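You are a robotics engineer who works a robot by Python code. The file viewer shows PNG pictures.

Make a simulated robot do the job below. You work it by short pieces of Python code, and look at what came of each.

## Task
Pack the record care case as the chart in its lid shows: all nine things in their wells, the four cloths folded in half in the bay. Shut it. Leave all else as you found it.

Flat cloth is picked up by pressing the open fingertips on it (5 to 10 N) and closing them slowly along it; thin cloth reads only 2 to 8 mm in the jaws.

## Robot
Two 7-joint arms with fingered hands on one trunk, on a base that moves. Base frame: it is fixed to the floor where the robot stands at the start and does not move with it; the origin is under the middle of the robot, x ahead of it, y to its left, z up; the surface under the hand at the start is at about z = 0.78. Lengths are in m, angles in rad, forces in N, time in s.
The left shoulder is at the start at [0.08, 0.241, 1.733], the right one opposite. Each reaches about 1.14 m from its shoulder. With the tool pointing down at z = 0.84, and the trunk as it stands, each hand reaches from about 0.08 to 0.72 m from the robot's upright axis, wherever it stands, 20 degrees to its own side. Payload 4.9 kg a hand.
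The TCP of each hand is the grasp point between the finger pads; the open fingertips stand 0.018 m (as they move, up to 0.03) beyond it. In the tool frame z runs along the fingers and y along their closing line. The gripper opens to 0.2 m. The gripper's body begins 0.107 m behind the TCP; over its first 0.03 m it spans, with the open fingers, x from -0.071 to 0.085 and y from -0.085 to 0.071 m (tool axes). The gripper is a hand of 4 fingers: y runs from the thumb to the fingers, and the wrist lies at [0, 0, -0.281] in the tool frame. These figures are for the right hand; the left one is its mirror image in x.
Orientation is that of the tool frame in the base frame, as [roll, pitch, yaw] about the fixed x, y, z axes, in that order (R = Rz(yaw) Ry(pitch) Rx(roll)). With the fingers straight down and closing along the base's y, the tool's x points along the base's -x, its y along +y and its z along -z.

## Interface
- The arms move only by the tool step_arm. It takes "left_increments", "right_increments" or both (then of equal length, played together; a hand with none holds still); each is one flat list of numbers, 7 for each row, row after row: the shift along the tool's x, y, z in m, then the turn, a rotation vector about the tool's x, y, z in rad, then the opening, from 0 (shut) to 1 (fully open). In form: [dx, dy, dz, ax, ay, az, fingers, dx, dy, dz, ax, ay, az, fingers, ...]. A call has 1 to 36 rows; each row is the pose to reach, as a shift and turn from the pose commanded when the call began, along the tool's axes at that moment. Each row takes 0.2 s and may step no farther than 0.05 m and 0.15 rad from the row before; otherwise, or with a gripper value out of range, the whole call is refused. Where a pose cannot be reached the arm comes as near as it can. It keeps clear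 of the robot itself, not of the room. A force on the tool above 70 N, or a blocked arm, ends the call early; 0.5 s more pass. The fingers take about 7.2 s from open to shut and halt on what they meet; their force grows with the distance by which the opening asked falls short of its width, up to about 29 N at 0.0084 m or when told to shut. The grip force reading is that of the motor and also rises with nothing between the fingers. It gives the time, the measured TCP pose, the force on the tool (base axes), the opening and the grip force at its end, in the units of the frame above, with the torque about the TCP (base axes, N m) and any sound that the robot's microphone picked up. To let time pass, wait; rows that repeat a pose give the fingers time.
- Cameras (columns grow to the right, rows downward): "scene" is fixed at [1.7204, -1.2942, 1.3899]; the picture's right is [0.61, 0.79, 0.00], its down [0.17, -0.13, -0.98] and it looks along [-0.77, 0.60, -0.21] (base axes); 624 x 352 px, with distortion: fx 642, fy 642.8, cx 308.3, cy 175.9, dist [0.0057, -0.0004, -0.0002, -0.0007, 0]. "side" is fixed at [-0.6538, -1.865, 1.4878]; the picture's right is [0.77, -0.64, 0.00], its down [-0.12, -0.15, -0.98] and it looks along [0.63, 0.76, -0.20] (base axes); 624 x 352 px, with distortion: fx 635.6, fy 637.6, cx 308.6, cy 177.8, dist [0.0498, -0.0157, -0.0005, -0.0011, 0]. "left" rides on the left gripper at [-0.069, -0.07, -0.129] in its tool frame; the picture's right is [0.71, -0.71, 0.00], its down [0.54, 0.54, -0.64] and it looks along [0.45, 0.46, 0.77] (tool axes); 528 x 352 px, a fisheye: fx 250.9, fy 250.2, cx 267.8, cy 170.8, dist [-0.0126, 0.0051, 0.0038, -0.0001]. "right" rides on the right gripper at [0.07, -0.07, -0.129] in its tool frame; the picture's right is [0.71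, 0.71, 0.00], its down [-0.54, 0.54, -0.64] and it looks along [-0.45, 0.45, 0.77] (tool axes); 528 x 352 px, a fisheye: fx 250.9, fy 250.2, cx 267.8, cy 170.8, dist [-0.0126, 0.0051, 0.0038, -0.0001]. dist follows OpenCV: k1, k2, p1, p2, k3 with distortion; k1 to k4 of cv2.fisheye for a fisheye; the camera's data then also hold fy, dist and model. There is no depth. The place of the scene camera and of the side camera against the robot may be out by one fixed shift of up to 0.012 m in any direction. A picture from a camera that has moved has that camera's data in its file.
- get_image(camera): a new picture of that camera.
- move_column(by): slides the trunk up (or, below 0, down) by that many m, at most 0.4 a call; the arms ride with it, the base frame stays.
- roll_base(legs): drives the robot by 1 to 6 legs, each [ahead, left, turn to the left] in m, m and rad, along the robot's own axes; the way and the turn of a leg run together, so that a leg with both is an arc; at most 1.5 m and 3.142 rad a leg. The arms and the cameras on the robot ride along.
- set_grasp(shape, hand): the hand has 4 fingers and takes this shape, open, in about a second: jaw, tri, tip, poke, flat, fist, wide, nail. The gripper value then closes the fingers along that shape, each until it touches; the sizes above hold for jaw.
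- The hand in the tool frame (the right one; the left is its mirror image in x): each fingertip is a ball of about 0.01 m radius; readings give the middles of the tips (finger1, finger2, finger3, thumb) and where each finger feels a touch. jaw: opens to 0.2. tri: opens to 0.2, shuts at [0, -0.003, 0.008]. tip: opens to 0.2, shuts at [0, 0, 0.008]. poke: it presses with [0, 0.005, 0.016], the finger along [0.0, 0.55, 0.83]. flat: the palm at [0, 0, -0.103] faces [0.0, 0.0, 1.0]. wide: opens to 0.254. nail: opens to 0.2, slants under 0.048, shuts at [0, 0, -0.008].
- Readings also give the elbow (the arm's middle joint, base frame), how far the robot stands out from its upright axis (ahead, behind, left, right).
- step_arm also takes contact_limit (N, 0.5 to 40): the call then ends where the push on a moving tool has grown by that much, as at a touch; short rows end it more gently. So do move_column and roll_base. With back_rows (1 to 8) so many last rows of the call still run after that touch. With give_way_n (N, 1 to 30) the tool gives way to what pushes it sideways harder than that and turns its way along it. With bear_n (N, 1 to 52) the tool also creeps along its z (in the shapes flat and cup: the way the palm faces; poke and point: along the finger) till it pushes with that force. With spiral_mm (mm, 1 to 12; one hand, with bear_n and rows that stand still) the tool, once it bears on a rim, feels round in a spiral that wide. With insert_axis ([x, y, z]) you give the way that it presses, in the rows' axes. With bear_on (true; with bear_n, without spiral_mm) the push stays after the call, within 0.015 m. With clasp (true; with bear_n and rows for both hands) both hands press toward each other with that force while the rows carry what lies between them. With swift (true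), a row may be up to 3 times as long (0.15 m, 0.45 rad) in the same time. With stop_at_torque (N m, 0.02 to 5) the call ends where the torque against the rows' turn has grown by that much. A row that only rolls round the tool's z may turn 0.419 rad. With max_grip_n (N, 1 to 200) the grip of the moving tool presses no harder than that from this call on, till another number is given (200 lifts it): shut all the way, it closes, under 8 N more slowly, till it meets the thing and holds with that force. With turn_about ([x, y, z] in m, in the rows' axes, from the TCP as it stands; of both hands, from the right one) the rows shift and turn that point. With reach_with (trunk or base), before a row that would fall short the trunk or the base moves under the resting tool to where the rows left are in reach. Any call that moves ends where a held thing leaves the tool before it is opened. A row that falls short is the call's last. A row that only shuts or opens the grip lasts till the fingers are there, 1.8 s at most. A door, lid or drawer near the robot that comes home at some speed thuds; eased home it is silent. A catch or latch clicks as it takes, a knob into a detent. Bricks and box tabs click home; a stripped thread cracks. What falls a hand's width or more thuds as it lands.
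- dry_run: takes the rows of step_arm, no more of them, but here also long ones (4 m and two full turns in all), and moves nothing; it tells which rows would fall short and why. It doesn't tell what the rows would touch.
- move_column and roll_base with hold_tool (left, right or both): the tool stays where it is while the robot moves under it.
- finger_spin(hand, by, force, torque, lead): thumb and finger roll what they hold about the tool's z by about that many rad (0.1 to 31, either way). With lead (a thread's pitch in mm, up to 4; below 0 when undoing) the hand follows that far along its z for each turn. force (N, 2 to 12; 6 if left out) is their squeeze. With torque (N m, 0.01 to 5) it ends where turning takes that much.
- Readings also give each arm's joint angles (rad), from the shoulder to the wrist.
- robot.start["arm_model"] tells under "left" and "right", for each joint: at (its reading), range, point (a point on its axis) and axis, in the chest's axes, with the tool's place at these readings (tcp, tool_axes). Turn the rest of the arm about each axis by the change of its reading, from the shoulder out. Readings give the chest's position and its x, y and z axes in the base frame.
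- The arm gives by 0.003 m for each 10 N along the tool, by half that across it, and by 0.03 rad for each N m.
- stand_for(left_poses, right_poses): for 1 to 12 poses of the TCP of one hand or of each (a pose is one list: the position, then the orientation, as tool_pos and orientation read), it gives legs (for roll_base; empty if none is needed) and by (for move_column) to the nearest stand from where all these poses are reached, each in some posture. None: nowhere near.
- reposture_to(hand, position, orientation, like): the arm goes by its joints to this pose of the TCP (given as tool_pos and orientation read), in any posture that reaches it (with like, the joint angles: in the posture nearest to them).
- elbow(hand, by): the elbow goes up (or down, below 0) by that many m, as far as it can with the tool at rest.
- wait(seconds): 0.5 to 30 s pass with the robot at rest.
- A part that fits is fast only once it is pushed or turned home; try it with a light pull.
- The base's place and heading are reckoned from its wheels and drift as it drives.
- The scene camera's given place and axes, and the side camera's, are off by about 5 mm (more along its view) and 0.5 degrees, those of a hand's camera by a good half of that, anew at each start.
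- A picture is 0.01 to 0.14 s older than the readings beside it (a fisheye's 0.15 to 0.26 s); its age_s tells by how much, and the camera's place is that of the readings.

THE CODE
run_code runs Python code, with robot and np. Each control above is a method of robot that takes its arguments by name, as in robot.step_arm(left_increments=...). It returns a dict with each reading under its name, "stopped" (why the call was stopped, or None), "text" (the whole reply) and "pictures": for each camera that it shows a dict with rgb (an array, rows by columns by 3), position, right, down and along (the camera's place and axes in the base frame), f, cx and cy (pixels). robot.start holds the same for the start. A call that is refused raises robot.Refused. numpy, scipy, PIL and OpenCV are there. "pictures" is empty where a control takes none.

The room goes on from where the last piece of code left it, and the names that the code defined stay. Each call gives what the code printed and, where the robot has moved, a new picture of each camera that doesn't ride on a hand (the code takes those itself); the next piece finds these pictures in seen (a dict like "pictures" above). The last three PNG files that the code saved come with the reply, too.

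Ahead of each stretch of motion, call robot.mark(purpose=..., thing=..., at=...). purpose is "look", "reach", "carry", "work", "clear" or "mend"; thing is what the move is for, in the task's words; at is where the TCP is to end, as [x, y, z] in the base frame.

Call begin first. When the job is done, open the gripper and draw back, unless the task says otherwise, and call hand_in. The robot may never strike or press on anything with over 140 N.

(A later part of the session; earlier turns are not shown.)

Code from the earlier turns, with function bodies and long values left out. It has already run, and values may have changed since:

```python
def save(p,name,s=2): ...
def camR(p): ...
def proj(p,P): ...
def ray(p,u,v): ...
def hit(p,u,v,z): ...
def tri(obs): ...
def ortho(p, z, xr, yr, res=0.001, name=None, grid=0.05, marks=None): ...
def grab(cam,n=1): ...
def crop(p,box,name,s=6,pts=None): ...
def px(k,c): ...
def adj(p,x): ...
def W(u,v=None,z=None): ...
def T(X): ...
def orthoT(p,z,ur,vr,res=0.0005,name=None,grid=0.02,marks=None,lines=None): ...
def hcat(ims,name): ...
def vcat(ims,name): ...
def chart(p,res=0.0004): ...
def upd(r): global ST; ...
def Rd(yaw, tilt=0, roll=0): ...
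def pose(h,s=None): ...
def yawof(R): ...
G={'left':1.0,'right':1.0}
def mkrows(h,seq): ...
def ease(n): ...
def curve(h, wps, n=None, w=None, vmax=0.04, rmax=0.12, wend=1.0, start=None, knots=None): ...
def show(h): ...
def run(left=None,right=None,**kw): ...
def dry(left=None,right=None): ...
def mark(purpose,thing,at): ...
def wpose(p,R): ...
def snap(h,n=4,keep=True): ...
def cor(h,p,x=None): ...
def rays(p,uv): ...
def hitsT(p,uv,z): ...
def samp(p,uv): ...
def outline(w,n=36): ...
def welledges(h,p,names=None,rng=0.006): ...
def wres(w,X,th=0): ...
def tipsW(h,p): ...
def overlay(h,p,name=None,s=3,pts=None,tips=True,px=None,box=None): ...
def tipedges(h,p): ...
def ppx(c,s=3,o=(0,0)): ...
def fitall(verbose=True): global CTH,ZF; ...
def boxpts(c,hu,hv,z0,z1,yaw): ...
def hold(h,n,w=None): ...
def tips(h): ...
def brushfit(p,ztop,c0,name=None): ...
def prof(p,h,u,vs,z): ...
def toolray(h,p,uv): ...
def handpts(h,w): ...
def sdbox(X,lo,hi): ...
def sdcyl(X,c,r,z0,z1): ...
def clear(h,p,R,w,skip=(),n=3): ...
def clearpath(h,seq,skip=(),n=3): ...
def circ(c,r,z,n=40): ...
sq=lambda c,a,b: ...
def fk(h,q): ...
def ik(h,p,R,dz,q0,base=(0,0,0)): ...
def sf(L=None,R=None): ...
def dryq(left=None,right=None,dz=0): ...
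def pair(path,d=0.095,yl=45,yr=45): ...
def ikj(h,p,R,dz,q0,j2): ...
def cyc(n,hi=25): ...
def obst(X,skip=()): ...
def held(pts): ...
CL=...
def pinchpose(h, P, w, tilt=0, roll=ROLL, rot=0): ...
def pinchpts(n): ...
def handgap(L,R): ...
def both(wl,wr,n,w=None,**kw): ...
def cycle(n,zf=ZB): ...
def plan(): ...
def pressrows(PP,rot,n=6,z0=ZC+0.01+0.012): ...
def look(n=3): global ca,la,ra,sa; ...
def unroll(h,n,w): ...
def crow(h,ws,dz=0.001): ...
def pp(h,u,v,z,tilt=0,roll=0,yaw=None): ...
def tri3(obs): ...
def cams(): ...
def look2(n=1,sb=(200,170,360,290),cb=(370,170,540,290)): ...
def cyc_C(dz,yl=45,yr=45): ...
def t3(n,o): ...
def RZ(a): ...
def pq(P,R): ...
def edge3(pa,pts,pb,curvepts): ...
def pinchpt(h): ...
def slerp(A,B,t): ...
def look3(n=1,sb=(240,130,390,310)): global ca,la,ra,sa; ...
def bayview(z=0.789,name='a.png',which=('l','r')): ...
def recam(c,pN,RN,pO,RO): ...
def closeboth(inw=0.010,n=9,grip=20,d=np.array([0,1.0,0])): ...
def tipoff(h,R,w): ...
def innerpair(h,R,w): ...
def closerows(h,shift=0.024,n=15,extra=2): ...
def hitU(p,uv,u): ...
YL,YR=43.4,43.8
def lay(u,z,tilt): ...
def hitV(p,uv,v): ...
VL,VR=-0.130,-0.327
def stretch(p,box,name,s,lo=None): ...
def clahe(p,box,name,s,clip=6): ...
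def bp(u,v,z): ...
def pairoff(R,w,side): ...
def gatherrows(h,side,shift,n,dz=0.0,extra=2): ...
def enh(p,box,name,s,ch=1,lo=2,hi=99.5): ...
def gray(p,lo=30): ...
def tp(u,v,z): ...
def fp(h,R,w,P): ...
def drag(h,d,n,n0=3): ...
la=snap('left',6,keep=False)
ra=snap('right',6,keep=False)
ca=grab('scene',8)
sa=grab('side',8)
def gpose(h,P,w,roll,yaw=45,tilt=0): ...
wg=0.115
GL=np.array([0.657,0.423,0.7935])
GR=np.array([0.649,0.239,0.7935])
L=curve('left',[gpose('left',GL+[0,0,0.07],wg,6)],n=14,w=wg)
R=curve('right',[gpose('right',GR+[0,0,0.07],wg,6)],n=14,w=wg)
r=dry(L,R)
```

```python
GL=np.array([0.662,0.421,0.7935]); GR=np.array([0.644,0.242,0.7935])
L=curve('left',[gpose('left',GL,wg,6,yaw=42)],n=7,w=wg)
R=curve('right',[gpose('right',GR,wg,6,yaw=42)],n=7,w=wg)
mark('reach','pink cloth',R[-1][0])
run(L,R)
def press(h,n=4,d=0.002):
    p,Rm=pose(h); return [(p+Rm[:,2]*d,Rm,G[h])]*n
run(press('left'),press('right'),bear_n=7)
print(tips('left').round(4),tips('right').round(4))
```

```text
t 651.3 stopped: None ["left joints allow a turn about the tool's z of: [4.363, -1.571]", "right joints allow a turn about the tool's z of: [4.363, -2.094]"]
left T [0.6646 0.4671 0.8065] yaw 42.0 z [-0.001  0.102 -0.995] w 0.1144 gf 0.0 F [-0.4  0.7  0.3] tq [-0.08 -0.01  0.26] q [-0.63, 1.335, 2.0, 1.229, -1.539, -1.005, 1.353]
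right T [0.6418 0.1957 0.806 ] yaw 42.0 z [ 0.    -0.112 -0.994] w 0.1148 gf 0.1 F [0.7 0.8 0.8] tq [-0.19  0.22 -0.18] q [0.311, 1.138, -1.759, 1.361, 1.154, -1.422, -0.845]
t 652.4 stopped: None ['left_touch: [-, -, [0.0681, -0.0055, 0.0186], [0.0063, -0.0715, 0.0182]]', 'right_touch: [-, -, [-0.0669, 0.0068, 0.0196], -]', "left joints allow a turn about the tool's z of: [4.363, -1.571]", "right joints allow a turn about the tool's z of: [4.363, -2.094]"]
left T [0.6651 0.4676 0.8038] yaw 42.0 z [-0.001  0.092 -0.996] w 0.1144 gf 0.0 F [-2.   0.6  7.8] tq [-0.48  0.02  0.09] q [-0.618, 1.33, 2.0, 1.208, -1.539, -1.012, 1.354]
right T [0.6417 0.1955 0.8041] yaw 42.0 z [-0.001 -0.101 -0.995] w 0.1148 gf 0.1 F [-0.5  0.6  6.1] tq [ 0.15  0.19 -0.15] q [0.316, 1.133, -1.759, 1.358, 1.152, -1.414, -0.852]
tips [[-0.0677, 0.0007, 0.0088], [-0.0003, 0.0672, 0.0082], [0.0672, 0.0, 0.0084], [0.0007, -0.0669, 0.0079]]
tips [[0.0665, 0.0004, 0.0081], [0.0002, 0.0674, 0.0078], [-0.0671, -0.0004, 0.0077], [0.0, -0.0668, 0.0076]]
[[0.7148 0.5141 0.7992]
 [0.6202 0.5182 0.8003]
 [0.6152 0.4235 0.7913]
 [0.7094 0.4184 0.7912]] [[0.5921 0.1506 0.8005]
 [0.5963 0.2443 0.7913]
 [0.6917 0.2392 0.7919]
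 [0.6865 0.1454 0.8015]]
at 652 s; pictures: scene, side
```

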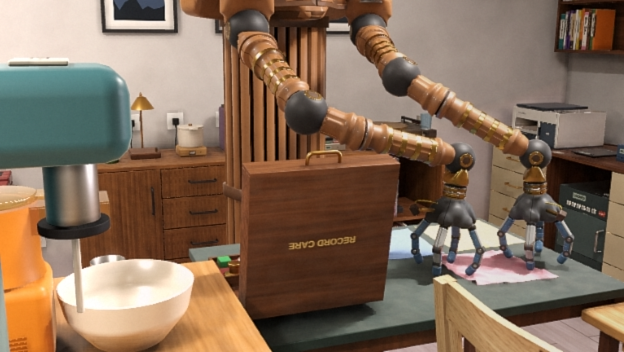

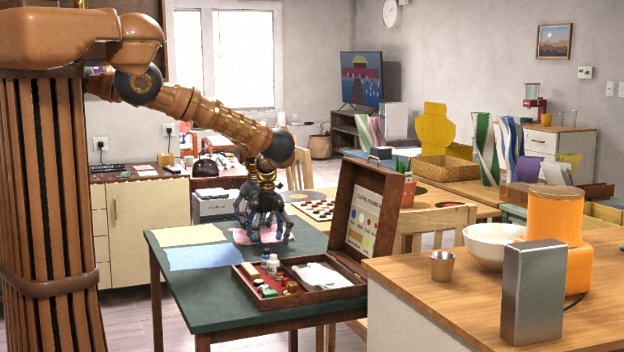

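```python
import inspect
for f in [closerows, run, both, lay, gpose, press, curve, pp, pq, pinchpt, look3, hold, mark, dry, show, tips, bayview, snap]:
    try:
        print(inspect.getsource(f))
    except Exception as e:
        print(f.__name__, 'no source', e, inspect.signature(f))
print(VL,VR,YL,YR)
show()
```

```text
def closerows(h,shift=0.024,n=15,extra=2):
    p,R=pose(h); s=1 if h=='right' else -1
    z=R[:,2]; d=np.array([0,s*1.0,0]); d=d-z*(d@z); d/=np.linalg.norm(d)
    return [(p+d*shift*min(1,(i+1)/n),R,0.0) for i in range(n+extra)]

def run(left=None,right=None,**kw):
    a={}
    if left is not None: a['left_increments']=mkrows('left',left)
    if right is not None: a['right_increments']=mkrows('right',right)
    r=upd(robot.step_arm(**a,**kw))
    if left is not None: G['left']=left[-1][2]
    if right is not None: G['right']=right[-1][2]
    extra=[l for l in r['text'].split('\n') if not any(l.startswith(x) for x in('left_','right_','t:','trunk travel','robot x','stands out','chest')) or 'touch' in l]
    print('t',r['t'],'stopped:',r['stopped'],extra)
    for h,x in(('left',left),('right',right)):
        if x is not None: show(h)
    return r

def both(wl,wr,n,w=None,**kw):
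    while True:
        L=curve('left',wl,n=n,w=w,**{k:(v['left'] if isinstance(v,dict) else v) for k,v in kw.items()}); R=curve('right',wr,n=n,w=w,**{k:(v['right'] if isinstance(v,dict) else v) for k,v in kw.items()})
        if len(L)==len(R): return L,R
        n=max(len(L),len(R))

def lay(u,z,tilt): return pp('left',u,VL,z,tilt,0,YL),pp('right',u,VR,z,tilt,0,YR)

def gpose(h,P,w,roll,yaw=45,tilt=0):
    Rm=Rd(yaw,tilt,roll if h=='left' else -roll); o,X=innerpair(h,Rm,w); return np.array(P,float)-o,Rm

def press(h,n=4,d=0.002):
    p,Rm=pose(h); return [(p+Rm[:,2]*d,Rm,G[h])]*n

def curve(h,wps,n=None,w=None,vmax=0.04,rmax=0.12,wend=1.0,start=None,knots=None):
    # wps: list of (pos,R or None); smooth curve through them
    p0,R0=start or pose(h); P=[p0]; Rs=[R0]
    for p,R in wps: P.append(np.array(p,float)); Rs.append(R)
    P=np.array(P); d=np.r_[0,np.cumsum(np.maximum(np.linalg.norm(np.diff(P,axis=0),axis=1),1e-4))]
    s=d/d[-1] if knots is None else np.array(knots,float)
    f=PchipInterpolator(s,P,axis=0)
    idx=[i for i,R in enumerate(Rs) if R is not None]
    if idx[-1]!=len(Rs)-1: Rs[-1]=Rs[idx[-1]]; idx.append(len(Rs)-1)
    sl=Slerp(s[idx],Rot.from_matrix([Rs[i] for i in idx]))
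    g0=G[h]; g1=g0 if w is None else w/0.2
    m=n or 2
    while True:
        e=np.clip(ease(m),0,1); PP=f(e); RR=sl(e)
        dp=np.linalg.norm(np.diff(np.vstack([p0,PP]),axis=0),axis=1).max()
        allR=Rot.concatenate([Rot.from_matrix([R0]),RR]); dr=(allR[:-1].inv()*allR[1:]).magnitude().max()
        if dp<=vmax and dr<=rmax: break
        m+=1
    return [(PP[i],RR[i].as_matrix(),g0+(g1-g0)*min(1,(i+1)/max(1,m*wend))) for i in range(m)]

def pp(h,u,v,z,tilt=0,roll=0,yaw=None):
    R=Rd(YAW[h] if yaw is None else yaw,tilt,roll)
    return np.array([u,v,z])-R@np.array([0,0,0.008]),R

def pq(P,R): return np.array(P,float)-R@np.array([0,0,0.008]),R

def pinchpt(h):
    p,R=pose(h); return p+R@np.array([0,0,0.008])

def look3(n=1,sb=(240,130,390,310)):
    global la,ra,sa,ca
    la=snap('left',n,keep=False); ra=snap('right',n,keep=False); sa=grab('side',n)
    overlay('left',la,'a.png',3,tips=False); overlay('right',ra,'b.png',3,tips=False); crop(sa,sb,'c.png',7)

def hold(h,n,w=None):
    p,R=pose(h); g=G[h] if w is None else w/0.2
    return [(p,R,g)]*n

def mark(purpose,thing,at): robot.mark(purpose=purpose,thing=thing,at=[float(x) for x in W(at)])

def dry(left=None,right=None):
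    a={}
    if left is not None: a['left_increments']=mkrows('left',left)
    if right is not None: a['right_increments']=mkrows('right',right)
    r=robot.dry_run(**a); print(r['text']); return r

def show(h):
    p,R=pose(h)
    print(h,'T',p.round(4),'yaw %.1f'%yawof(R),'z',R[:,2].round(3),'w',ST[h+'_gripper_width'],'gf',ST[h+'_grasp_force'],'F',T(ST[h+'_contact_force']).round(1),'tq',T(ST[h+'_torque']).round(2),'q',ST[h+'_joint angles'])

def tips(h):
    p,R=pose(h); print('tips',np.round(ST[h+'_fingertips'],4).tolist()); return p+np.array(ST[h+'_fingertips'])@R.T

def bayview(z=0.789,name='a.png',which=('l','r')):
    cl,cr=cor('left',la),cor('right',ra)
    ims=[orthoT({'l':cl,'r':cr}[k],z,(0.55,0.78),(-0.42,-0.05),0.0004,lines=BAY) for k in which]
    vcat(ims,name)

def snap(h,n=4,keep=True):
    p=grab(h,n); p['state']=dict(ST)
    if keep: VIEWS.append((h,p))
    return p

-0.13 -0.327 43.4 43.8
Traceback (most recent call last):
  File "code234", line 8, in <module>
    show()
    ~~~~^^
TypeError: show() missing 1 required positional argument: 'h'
at 652 s; pictures: none, as the robot has not moved
```

```python
show('left'); show('right')
mark('work','pink cloth: pinch up',(0.665,0.432,0.804))
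r=run(closerows('left',0.036,20),closerows('right',0.036,20),bear_n=7,max_grip_n=12)
robot.wait(seconds=0.5)
look3(1)
```

```text
left T [0.6651 0.4676 0.8038] yaw 42.0 z [-0.001  0.092 -0.996] w 0.1144 gf 0.0 F [-2.   0.6  7.8] tq [-0.48  0.02  0.09] q [-0.618, 1.33, 2.0, 1.208, -1.539, -1.012, 1.354]
right T [0.6417 0.1955 0.8041] yaw 42.0 z [-0.001 -0.101 -0.995] w 0.1148 gf 0.1 F [-0.5  0.6  6.1] tq [ 0.15  0.19 -0.15] q [0.316, 1.133, -1.759, 1.358, 1.152, -1.414, -0.852]
t 657.3 stopped: None ['left_touch: [-, [0.0041, 0.0104, 0.0184], -, -]', "left joints allow a turn about the tool's z of: [2.269, -1.571]", "right joints allow a turn about the tool's z of: [4.189, -2.094]"]
left T [0.6648 0.4321 0.8033] yaw 42.0 z [-0.002  0.106 -0.994] w 0.0053 gf 11.7 F [-3.7 -0.4  9.9] tq [ 0.21 -0.04  0.01] q [-0.695, 1.325, 1.997, 1.244, -1.527, -1.009, 1.396]
right T [0.6415 0.2304 0.8027] yaw 42.1 z [ 0.001 -0.112 -0.994] w 0.0 gf 12.6 F [-0.4 -2.4  6.4] tq [ 0.18  0.13 -0.17] q [0.216, 1.127, -1.719, 1.253, 1.162, -1.419, -0.867]
at 658 s; pictures: scene, side, a.png, b.png, c.png
```

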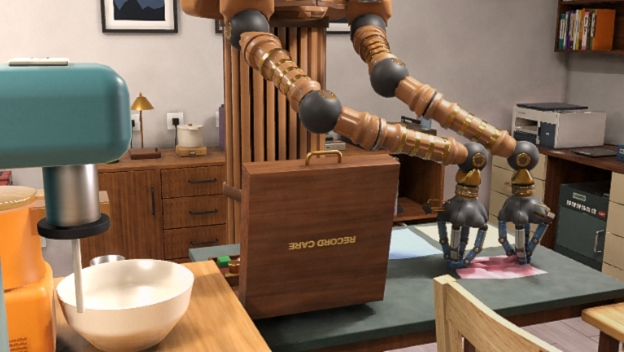

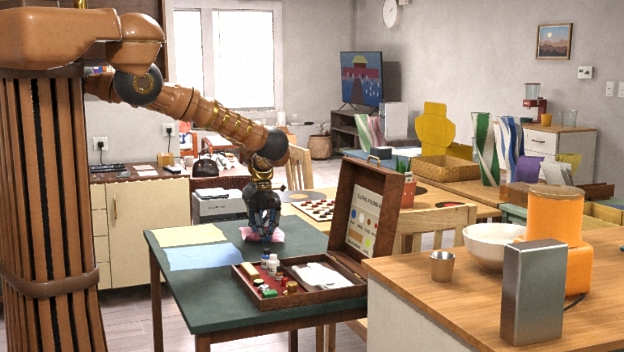

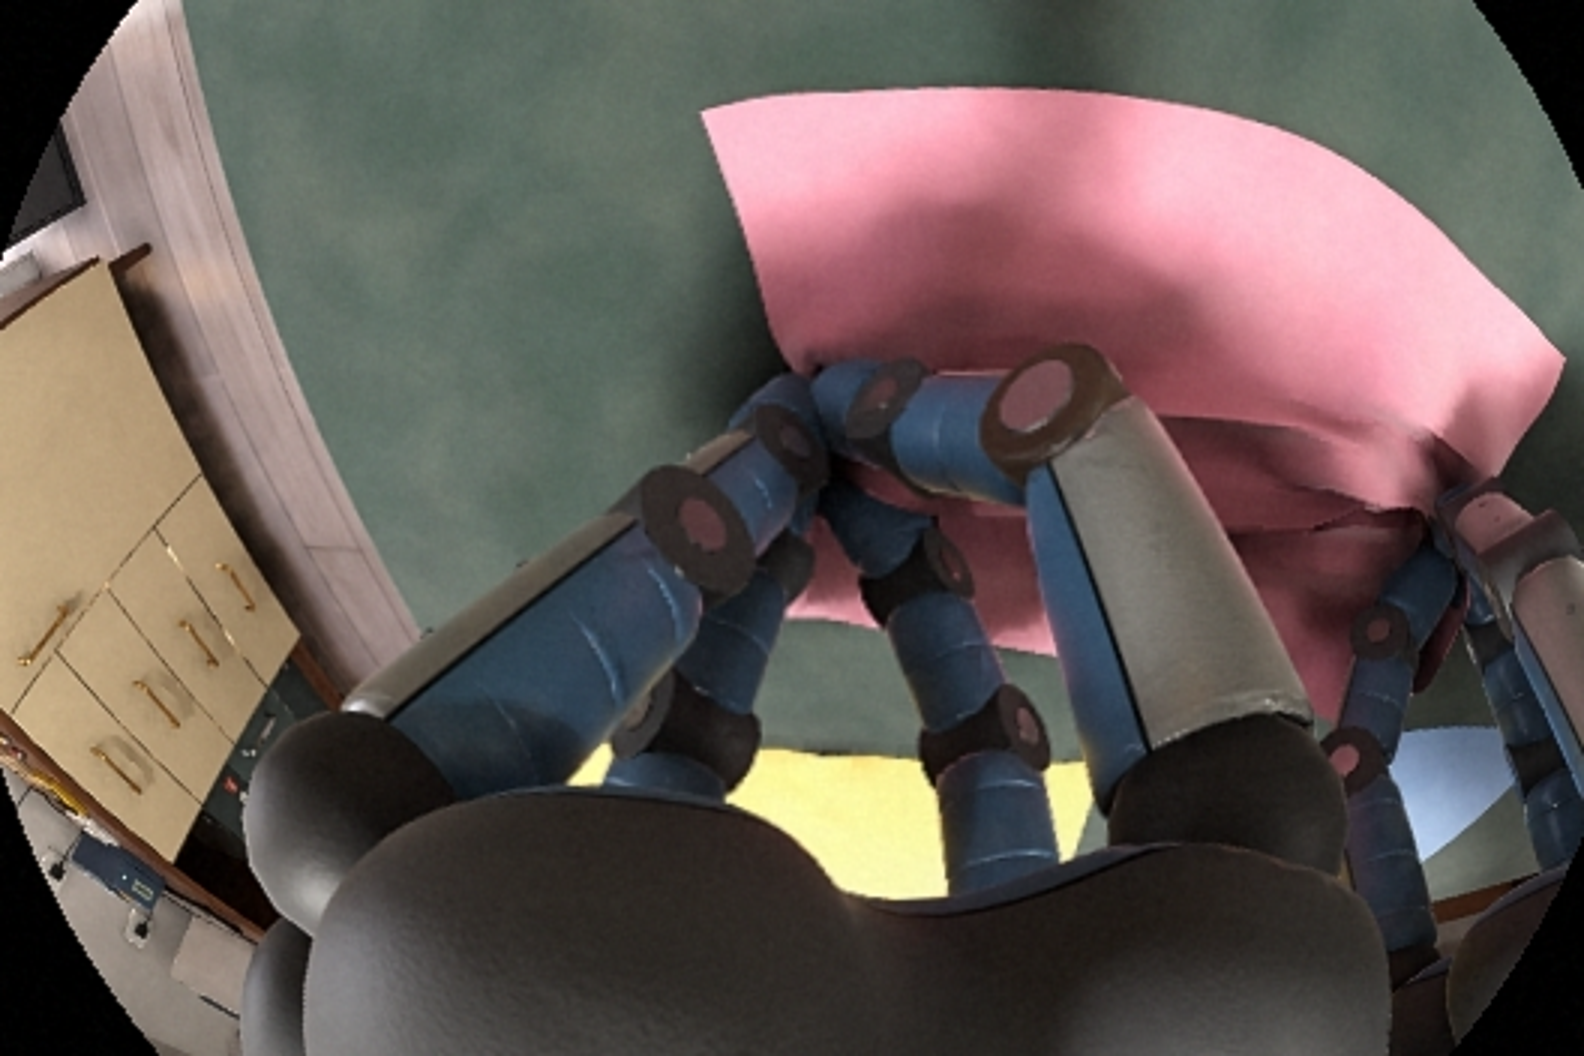

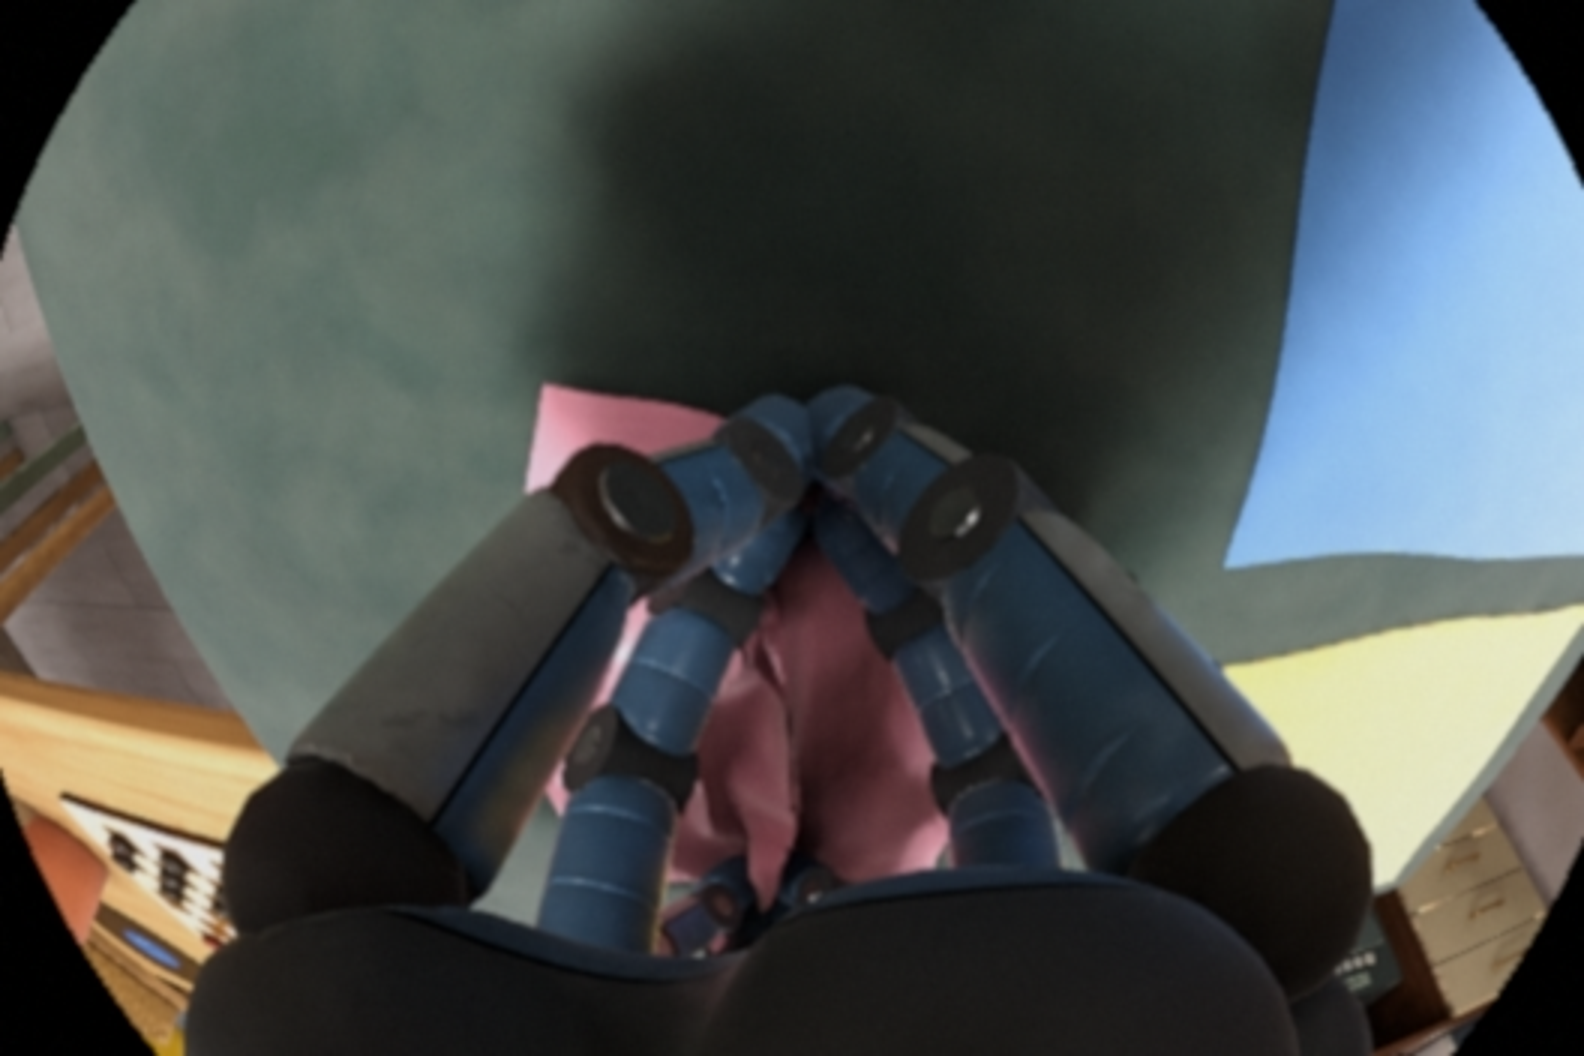

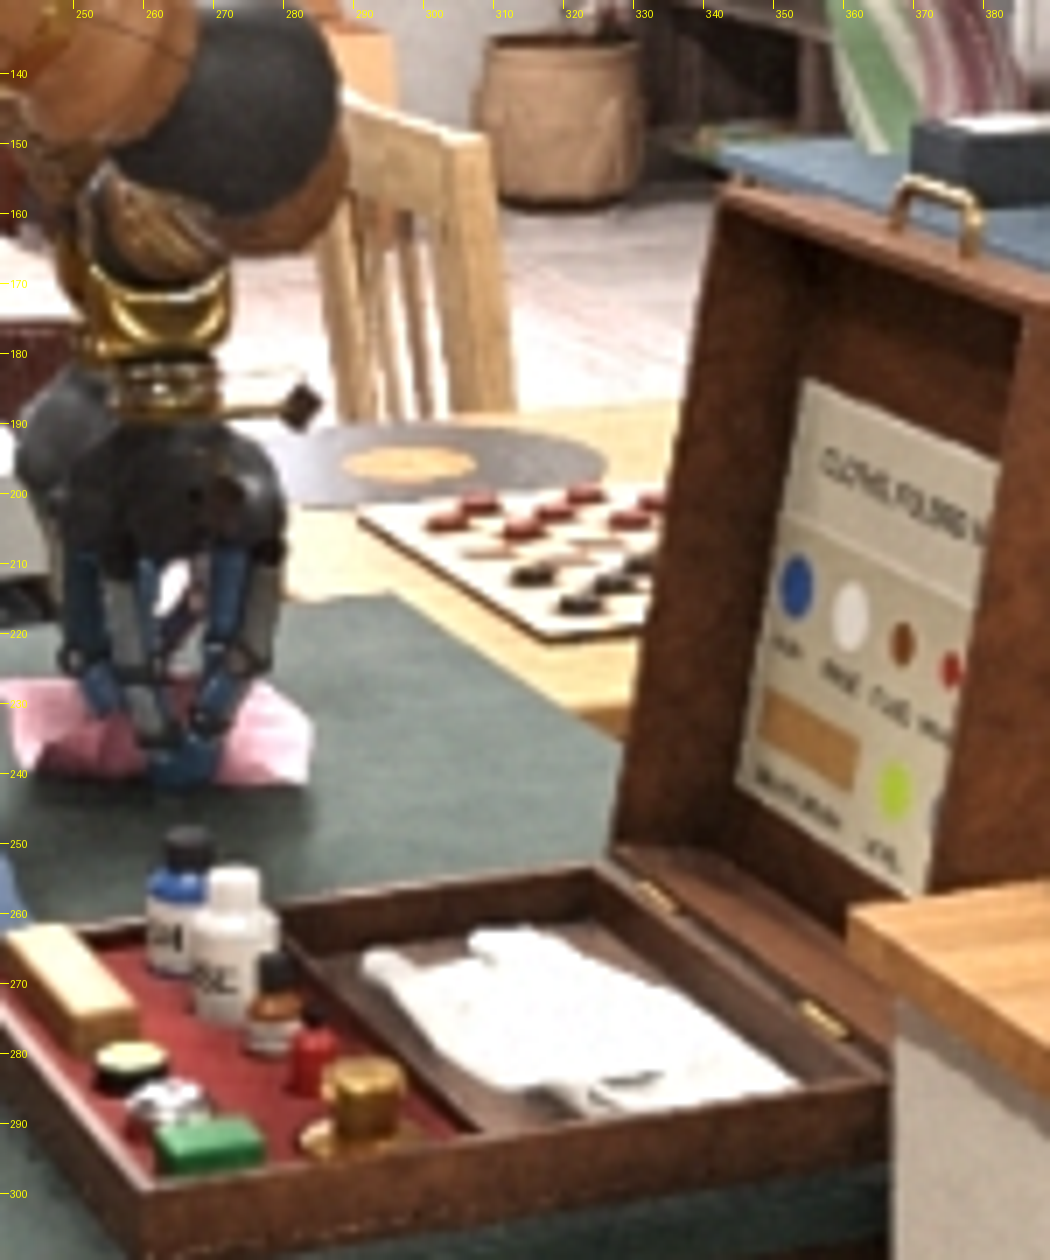

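```python
pl,pr=pinchpt('left'),pinchpt('right'); print(pl,pr,np.linalg.norm(pl-pr))
mark('carry','pink cloth',(0.655,0.41,0.953))
wl=[pp('left',0.663,0.429,0.85,0,4,42.5),pp('left',0.657,0.418,0.945,0,0,43.4)]
wr=[pp('right',0.644,0.233,0.85,0,-4,42.7),pp('right',0.652,0.222,0.945,0,0,43.8)]
L,R=both(wl,wr,16)
r=dry(L,R)
if 'every row is in reach' in r['text']:
    r=run(L,R)
    robot.wait(seconds=0.5)
    la=snap('left',1,keep=False); ra=snap('right',1,keep=False); sa=grab('side',2); ca=grab('scene',2)
    overlay('left',la,'a.png',3,tips=False); crop(ca,(420,180,570,300),'b.png',8); crop(sa,(215,140,325,260),'c.png',8)
```

```text
[0.66479985 0.43293914 0.7953455 ] [0.64150093 0.22951427 0.79475035] 0.2047556408601961
every row is in reach
left fingertips at the last pose, as now bent (base frame): [[0.76, 0.194, 0.937], [0.749, 0.202, 0.936], [0.739, 0.185, 0.939], [0.761, 0.18, 0.94]]
right fingertips at the last pose, as now bent (base frame): [[0.678, 0.009, 0.938], [0.68, 0.026, 0.944], [0.698, 0.016, 0.942], [0.691, 0.005, 0.94]]
t 662.0 stopped: None ["left joints allow a turn about the tool's z of: [4.363, -1.571]", "right joints allow a turn about the tool's z of: [4.189, -2.094]"]
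left T [0.6563 0.4185 0.9481] yaw 43.1 z [ 0.001 -0.001 -1.   ] w 0.0053 gf 11.4 F [-0.2  1.   0.2] tq [-0.13  0.05 -0.11] q [-0.745, 1.55, 1.936, 1.487, -1.573, -1.203, 1.264]
right T [0.652  0.2221 0.9502] yaw 43.3 z [-0.003 -0.003 -1.   ] w 0.0 gf 12.1 F [ 0.3 -0.1 -0.4] tq [ 0.02  0.01 -0.18] q [0.368, 1.26, -1.607, 1.541, 1.258, -1.527, -0.826]
at 664 s; pictures: scene, side, a.png, b.png, c.png
```

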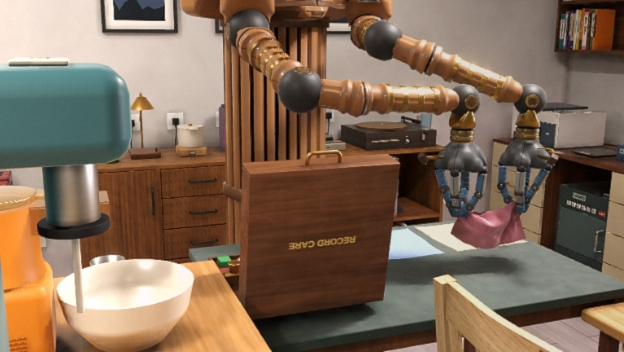

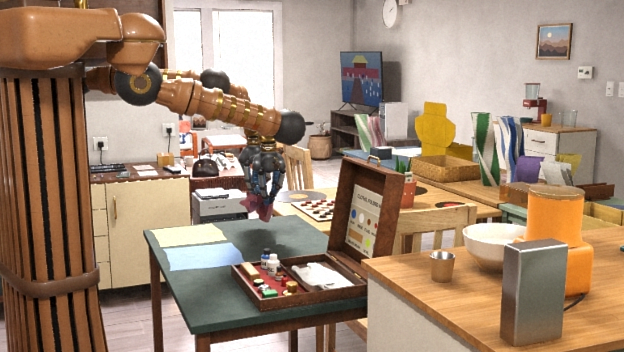

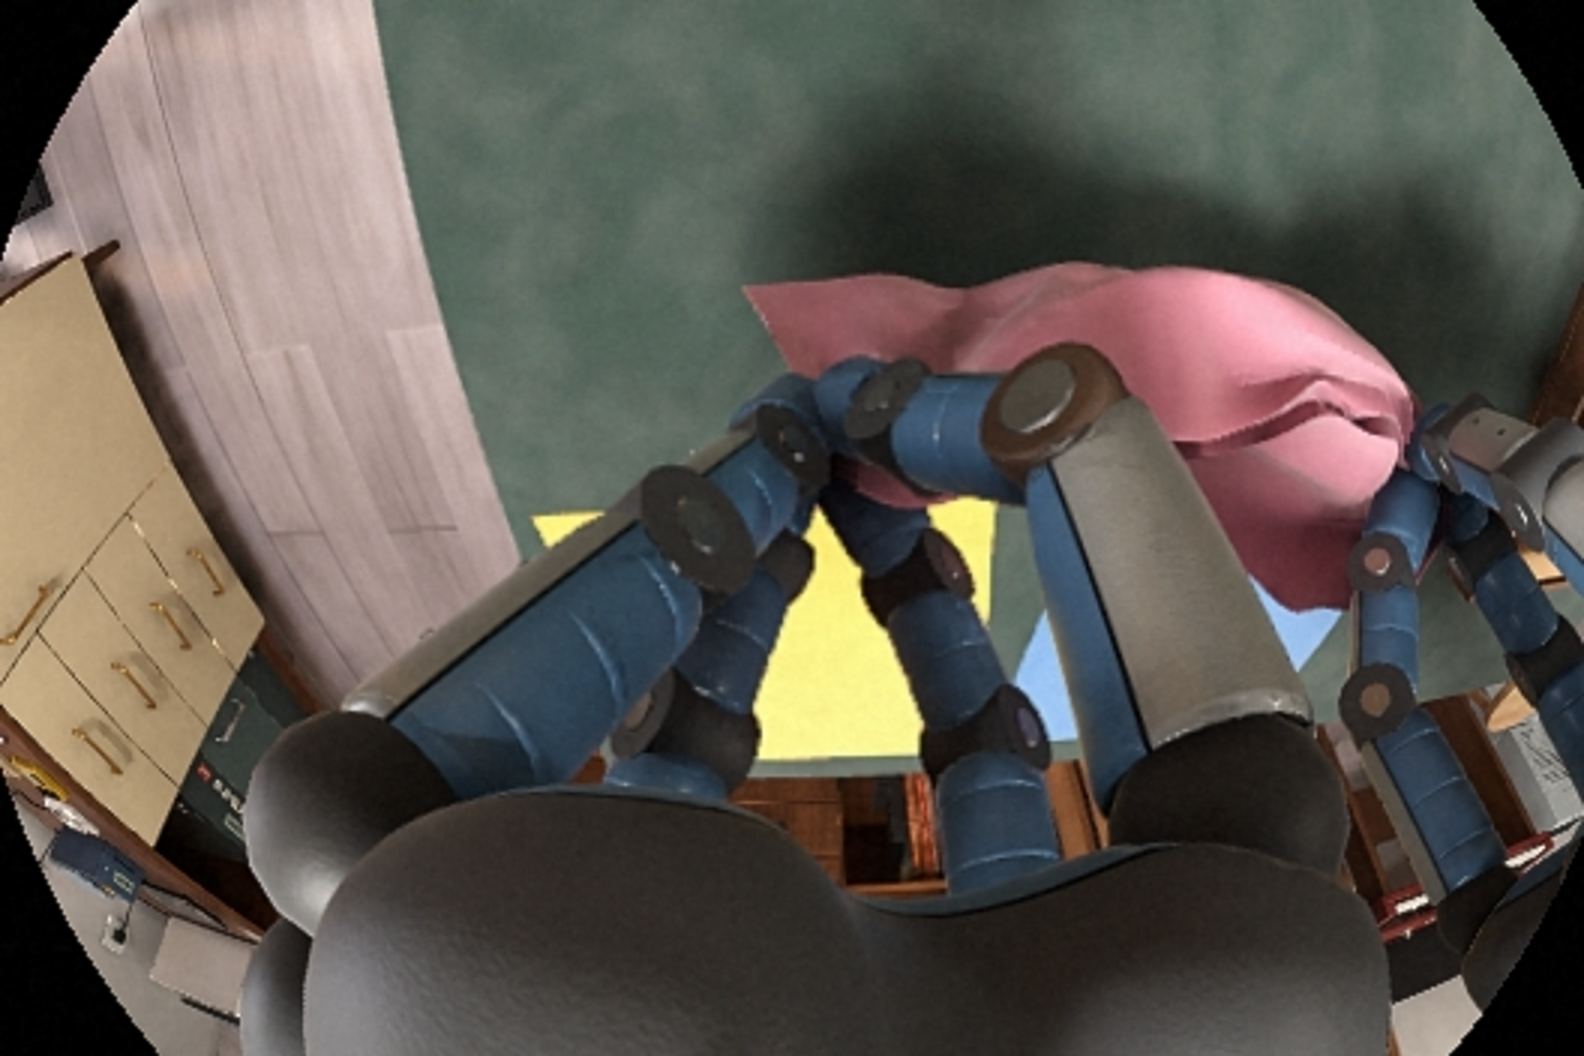

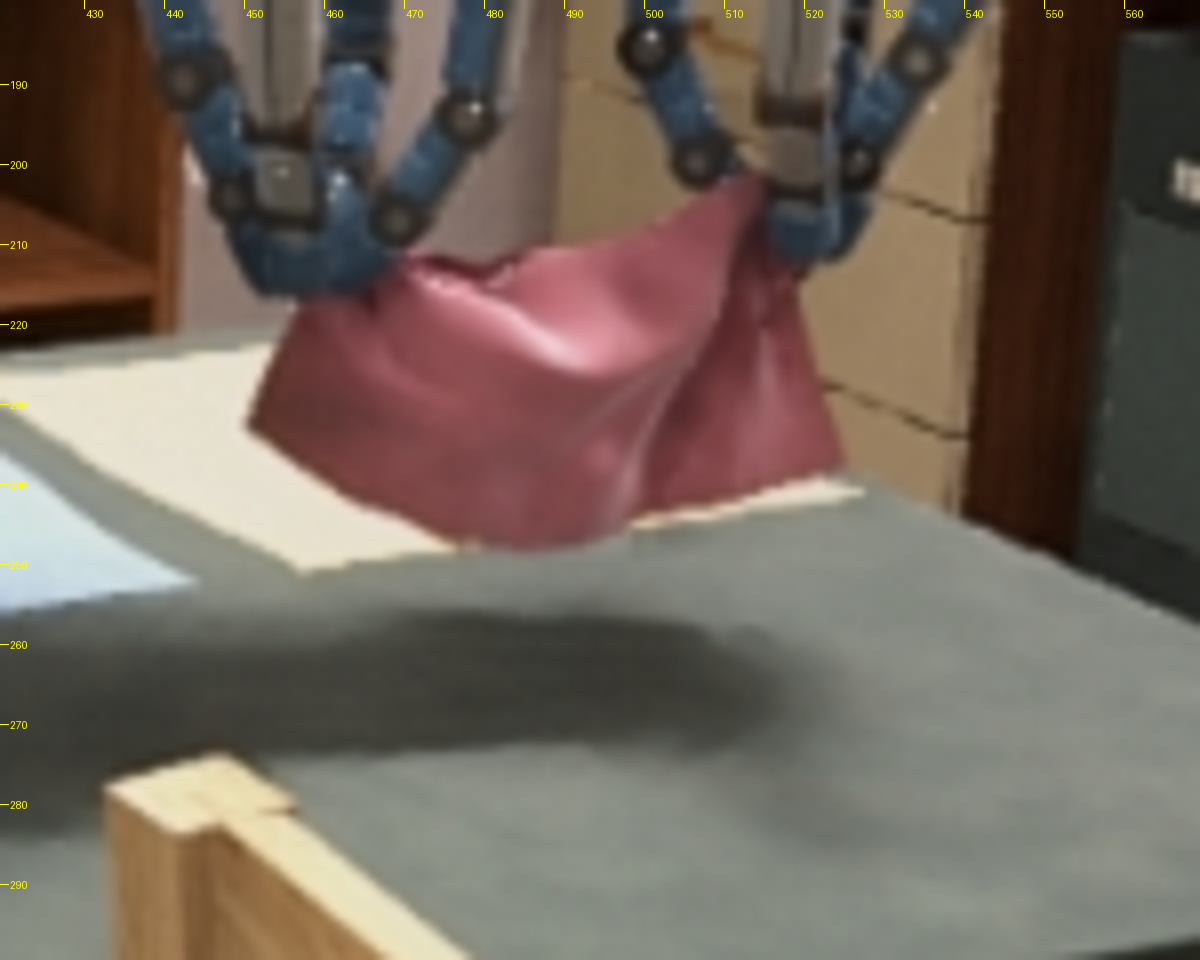

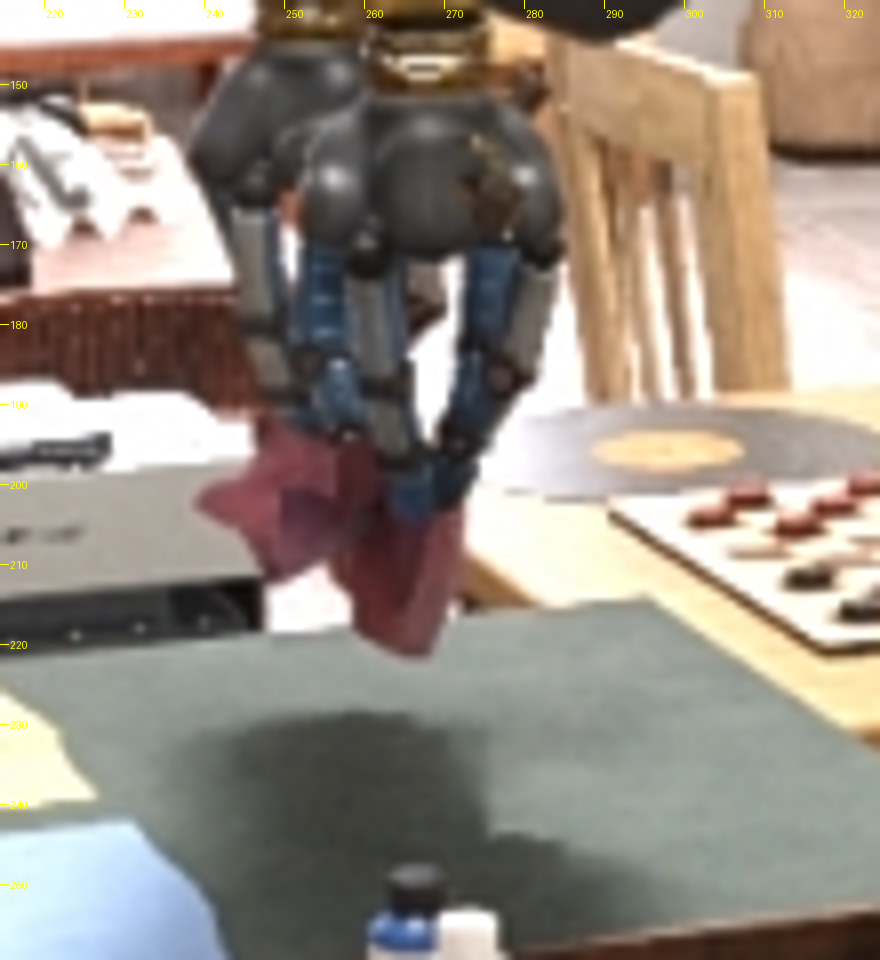

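```python
overlay('right',ra,'a.png',3,tips=False)
enh(la,(230,60,500,230),'b.png',6)
enh(ra,(180,100,380,320),'c.png',6)
```

```text
at 664 s; pictures: a.png, b.png, c.png
```

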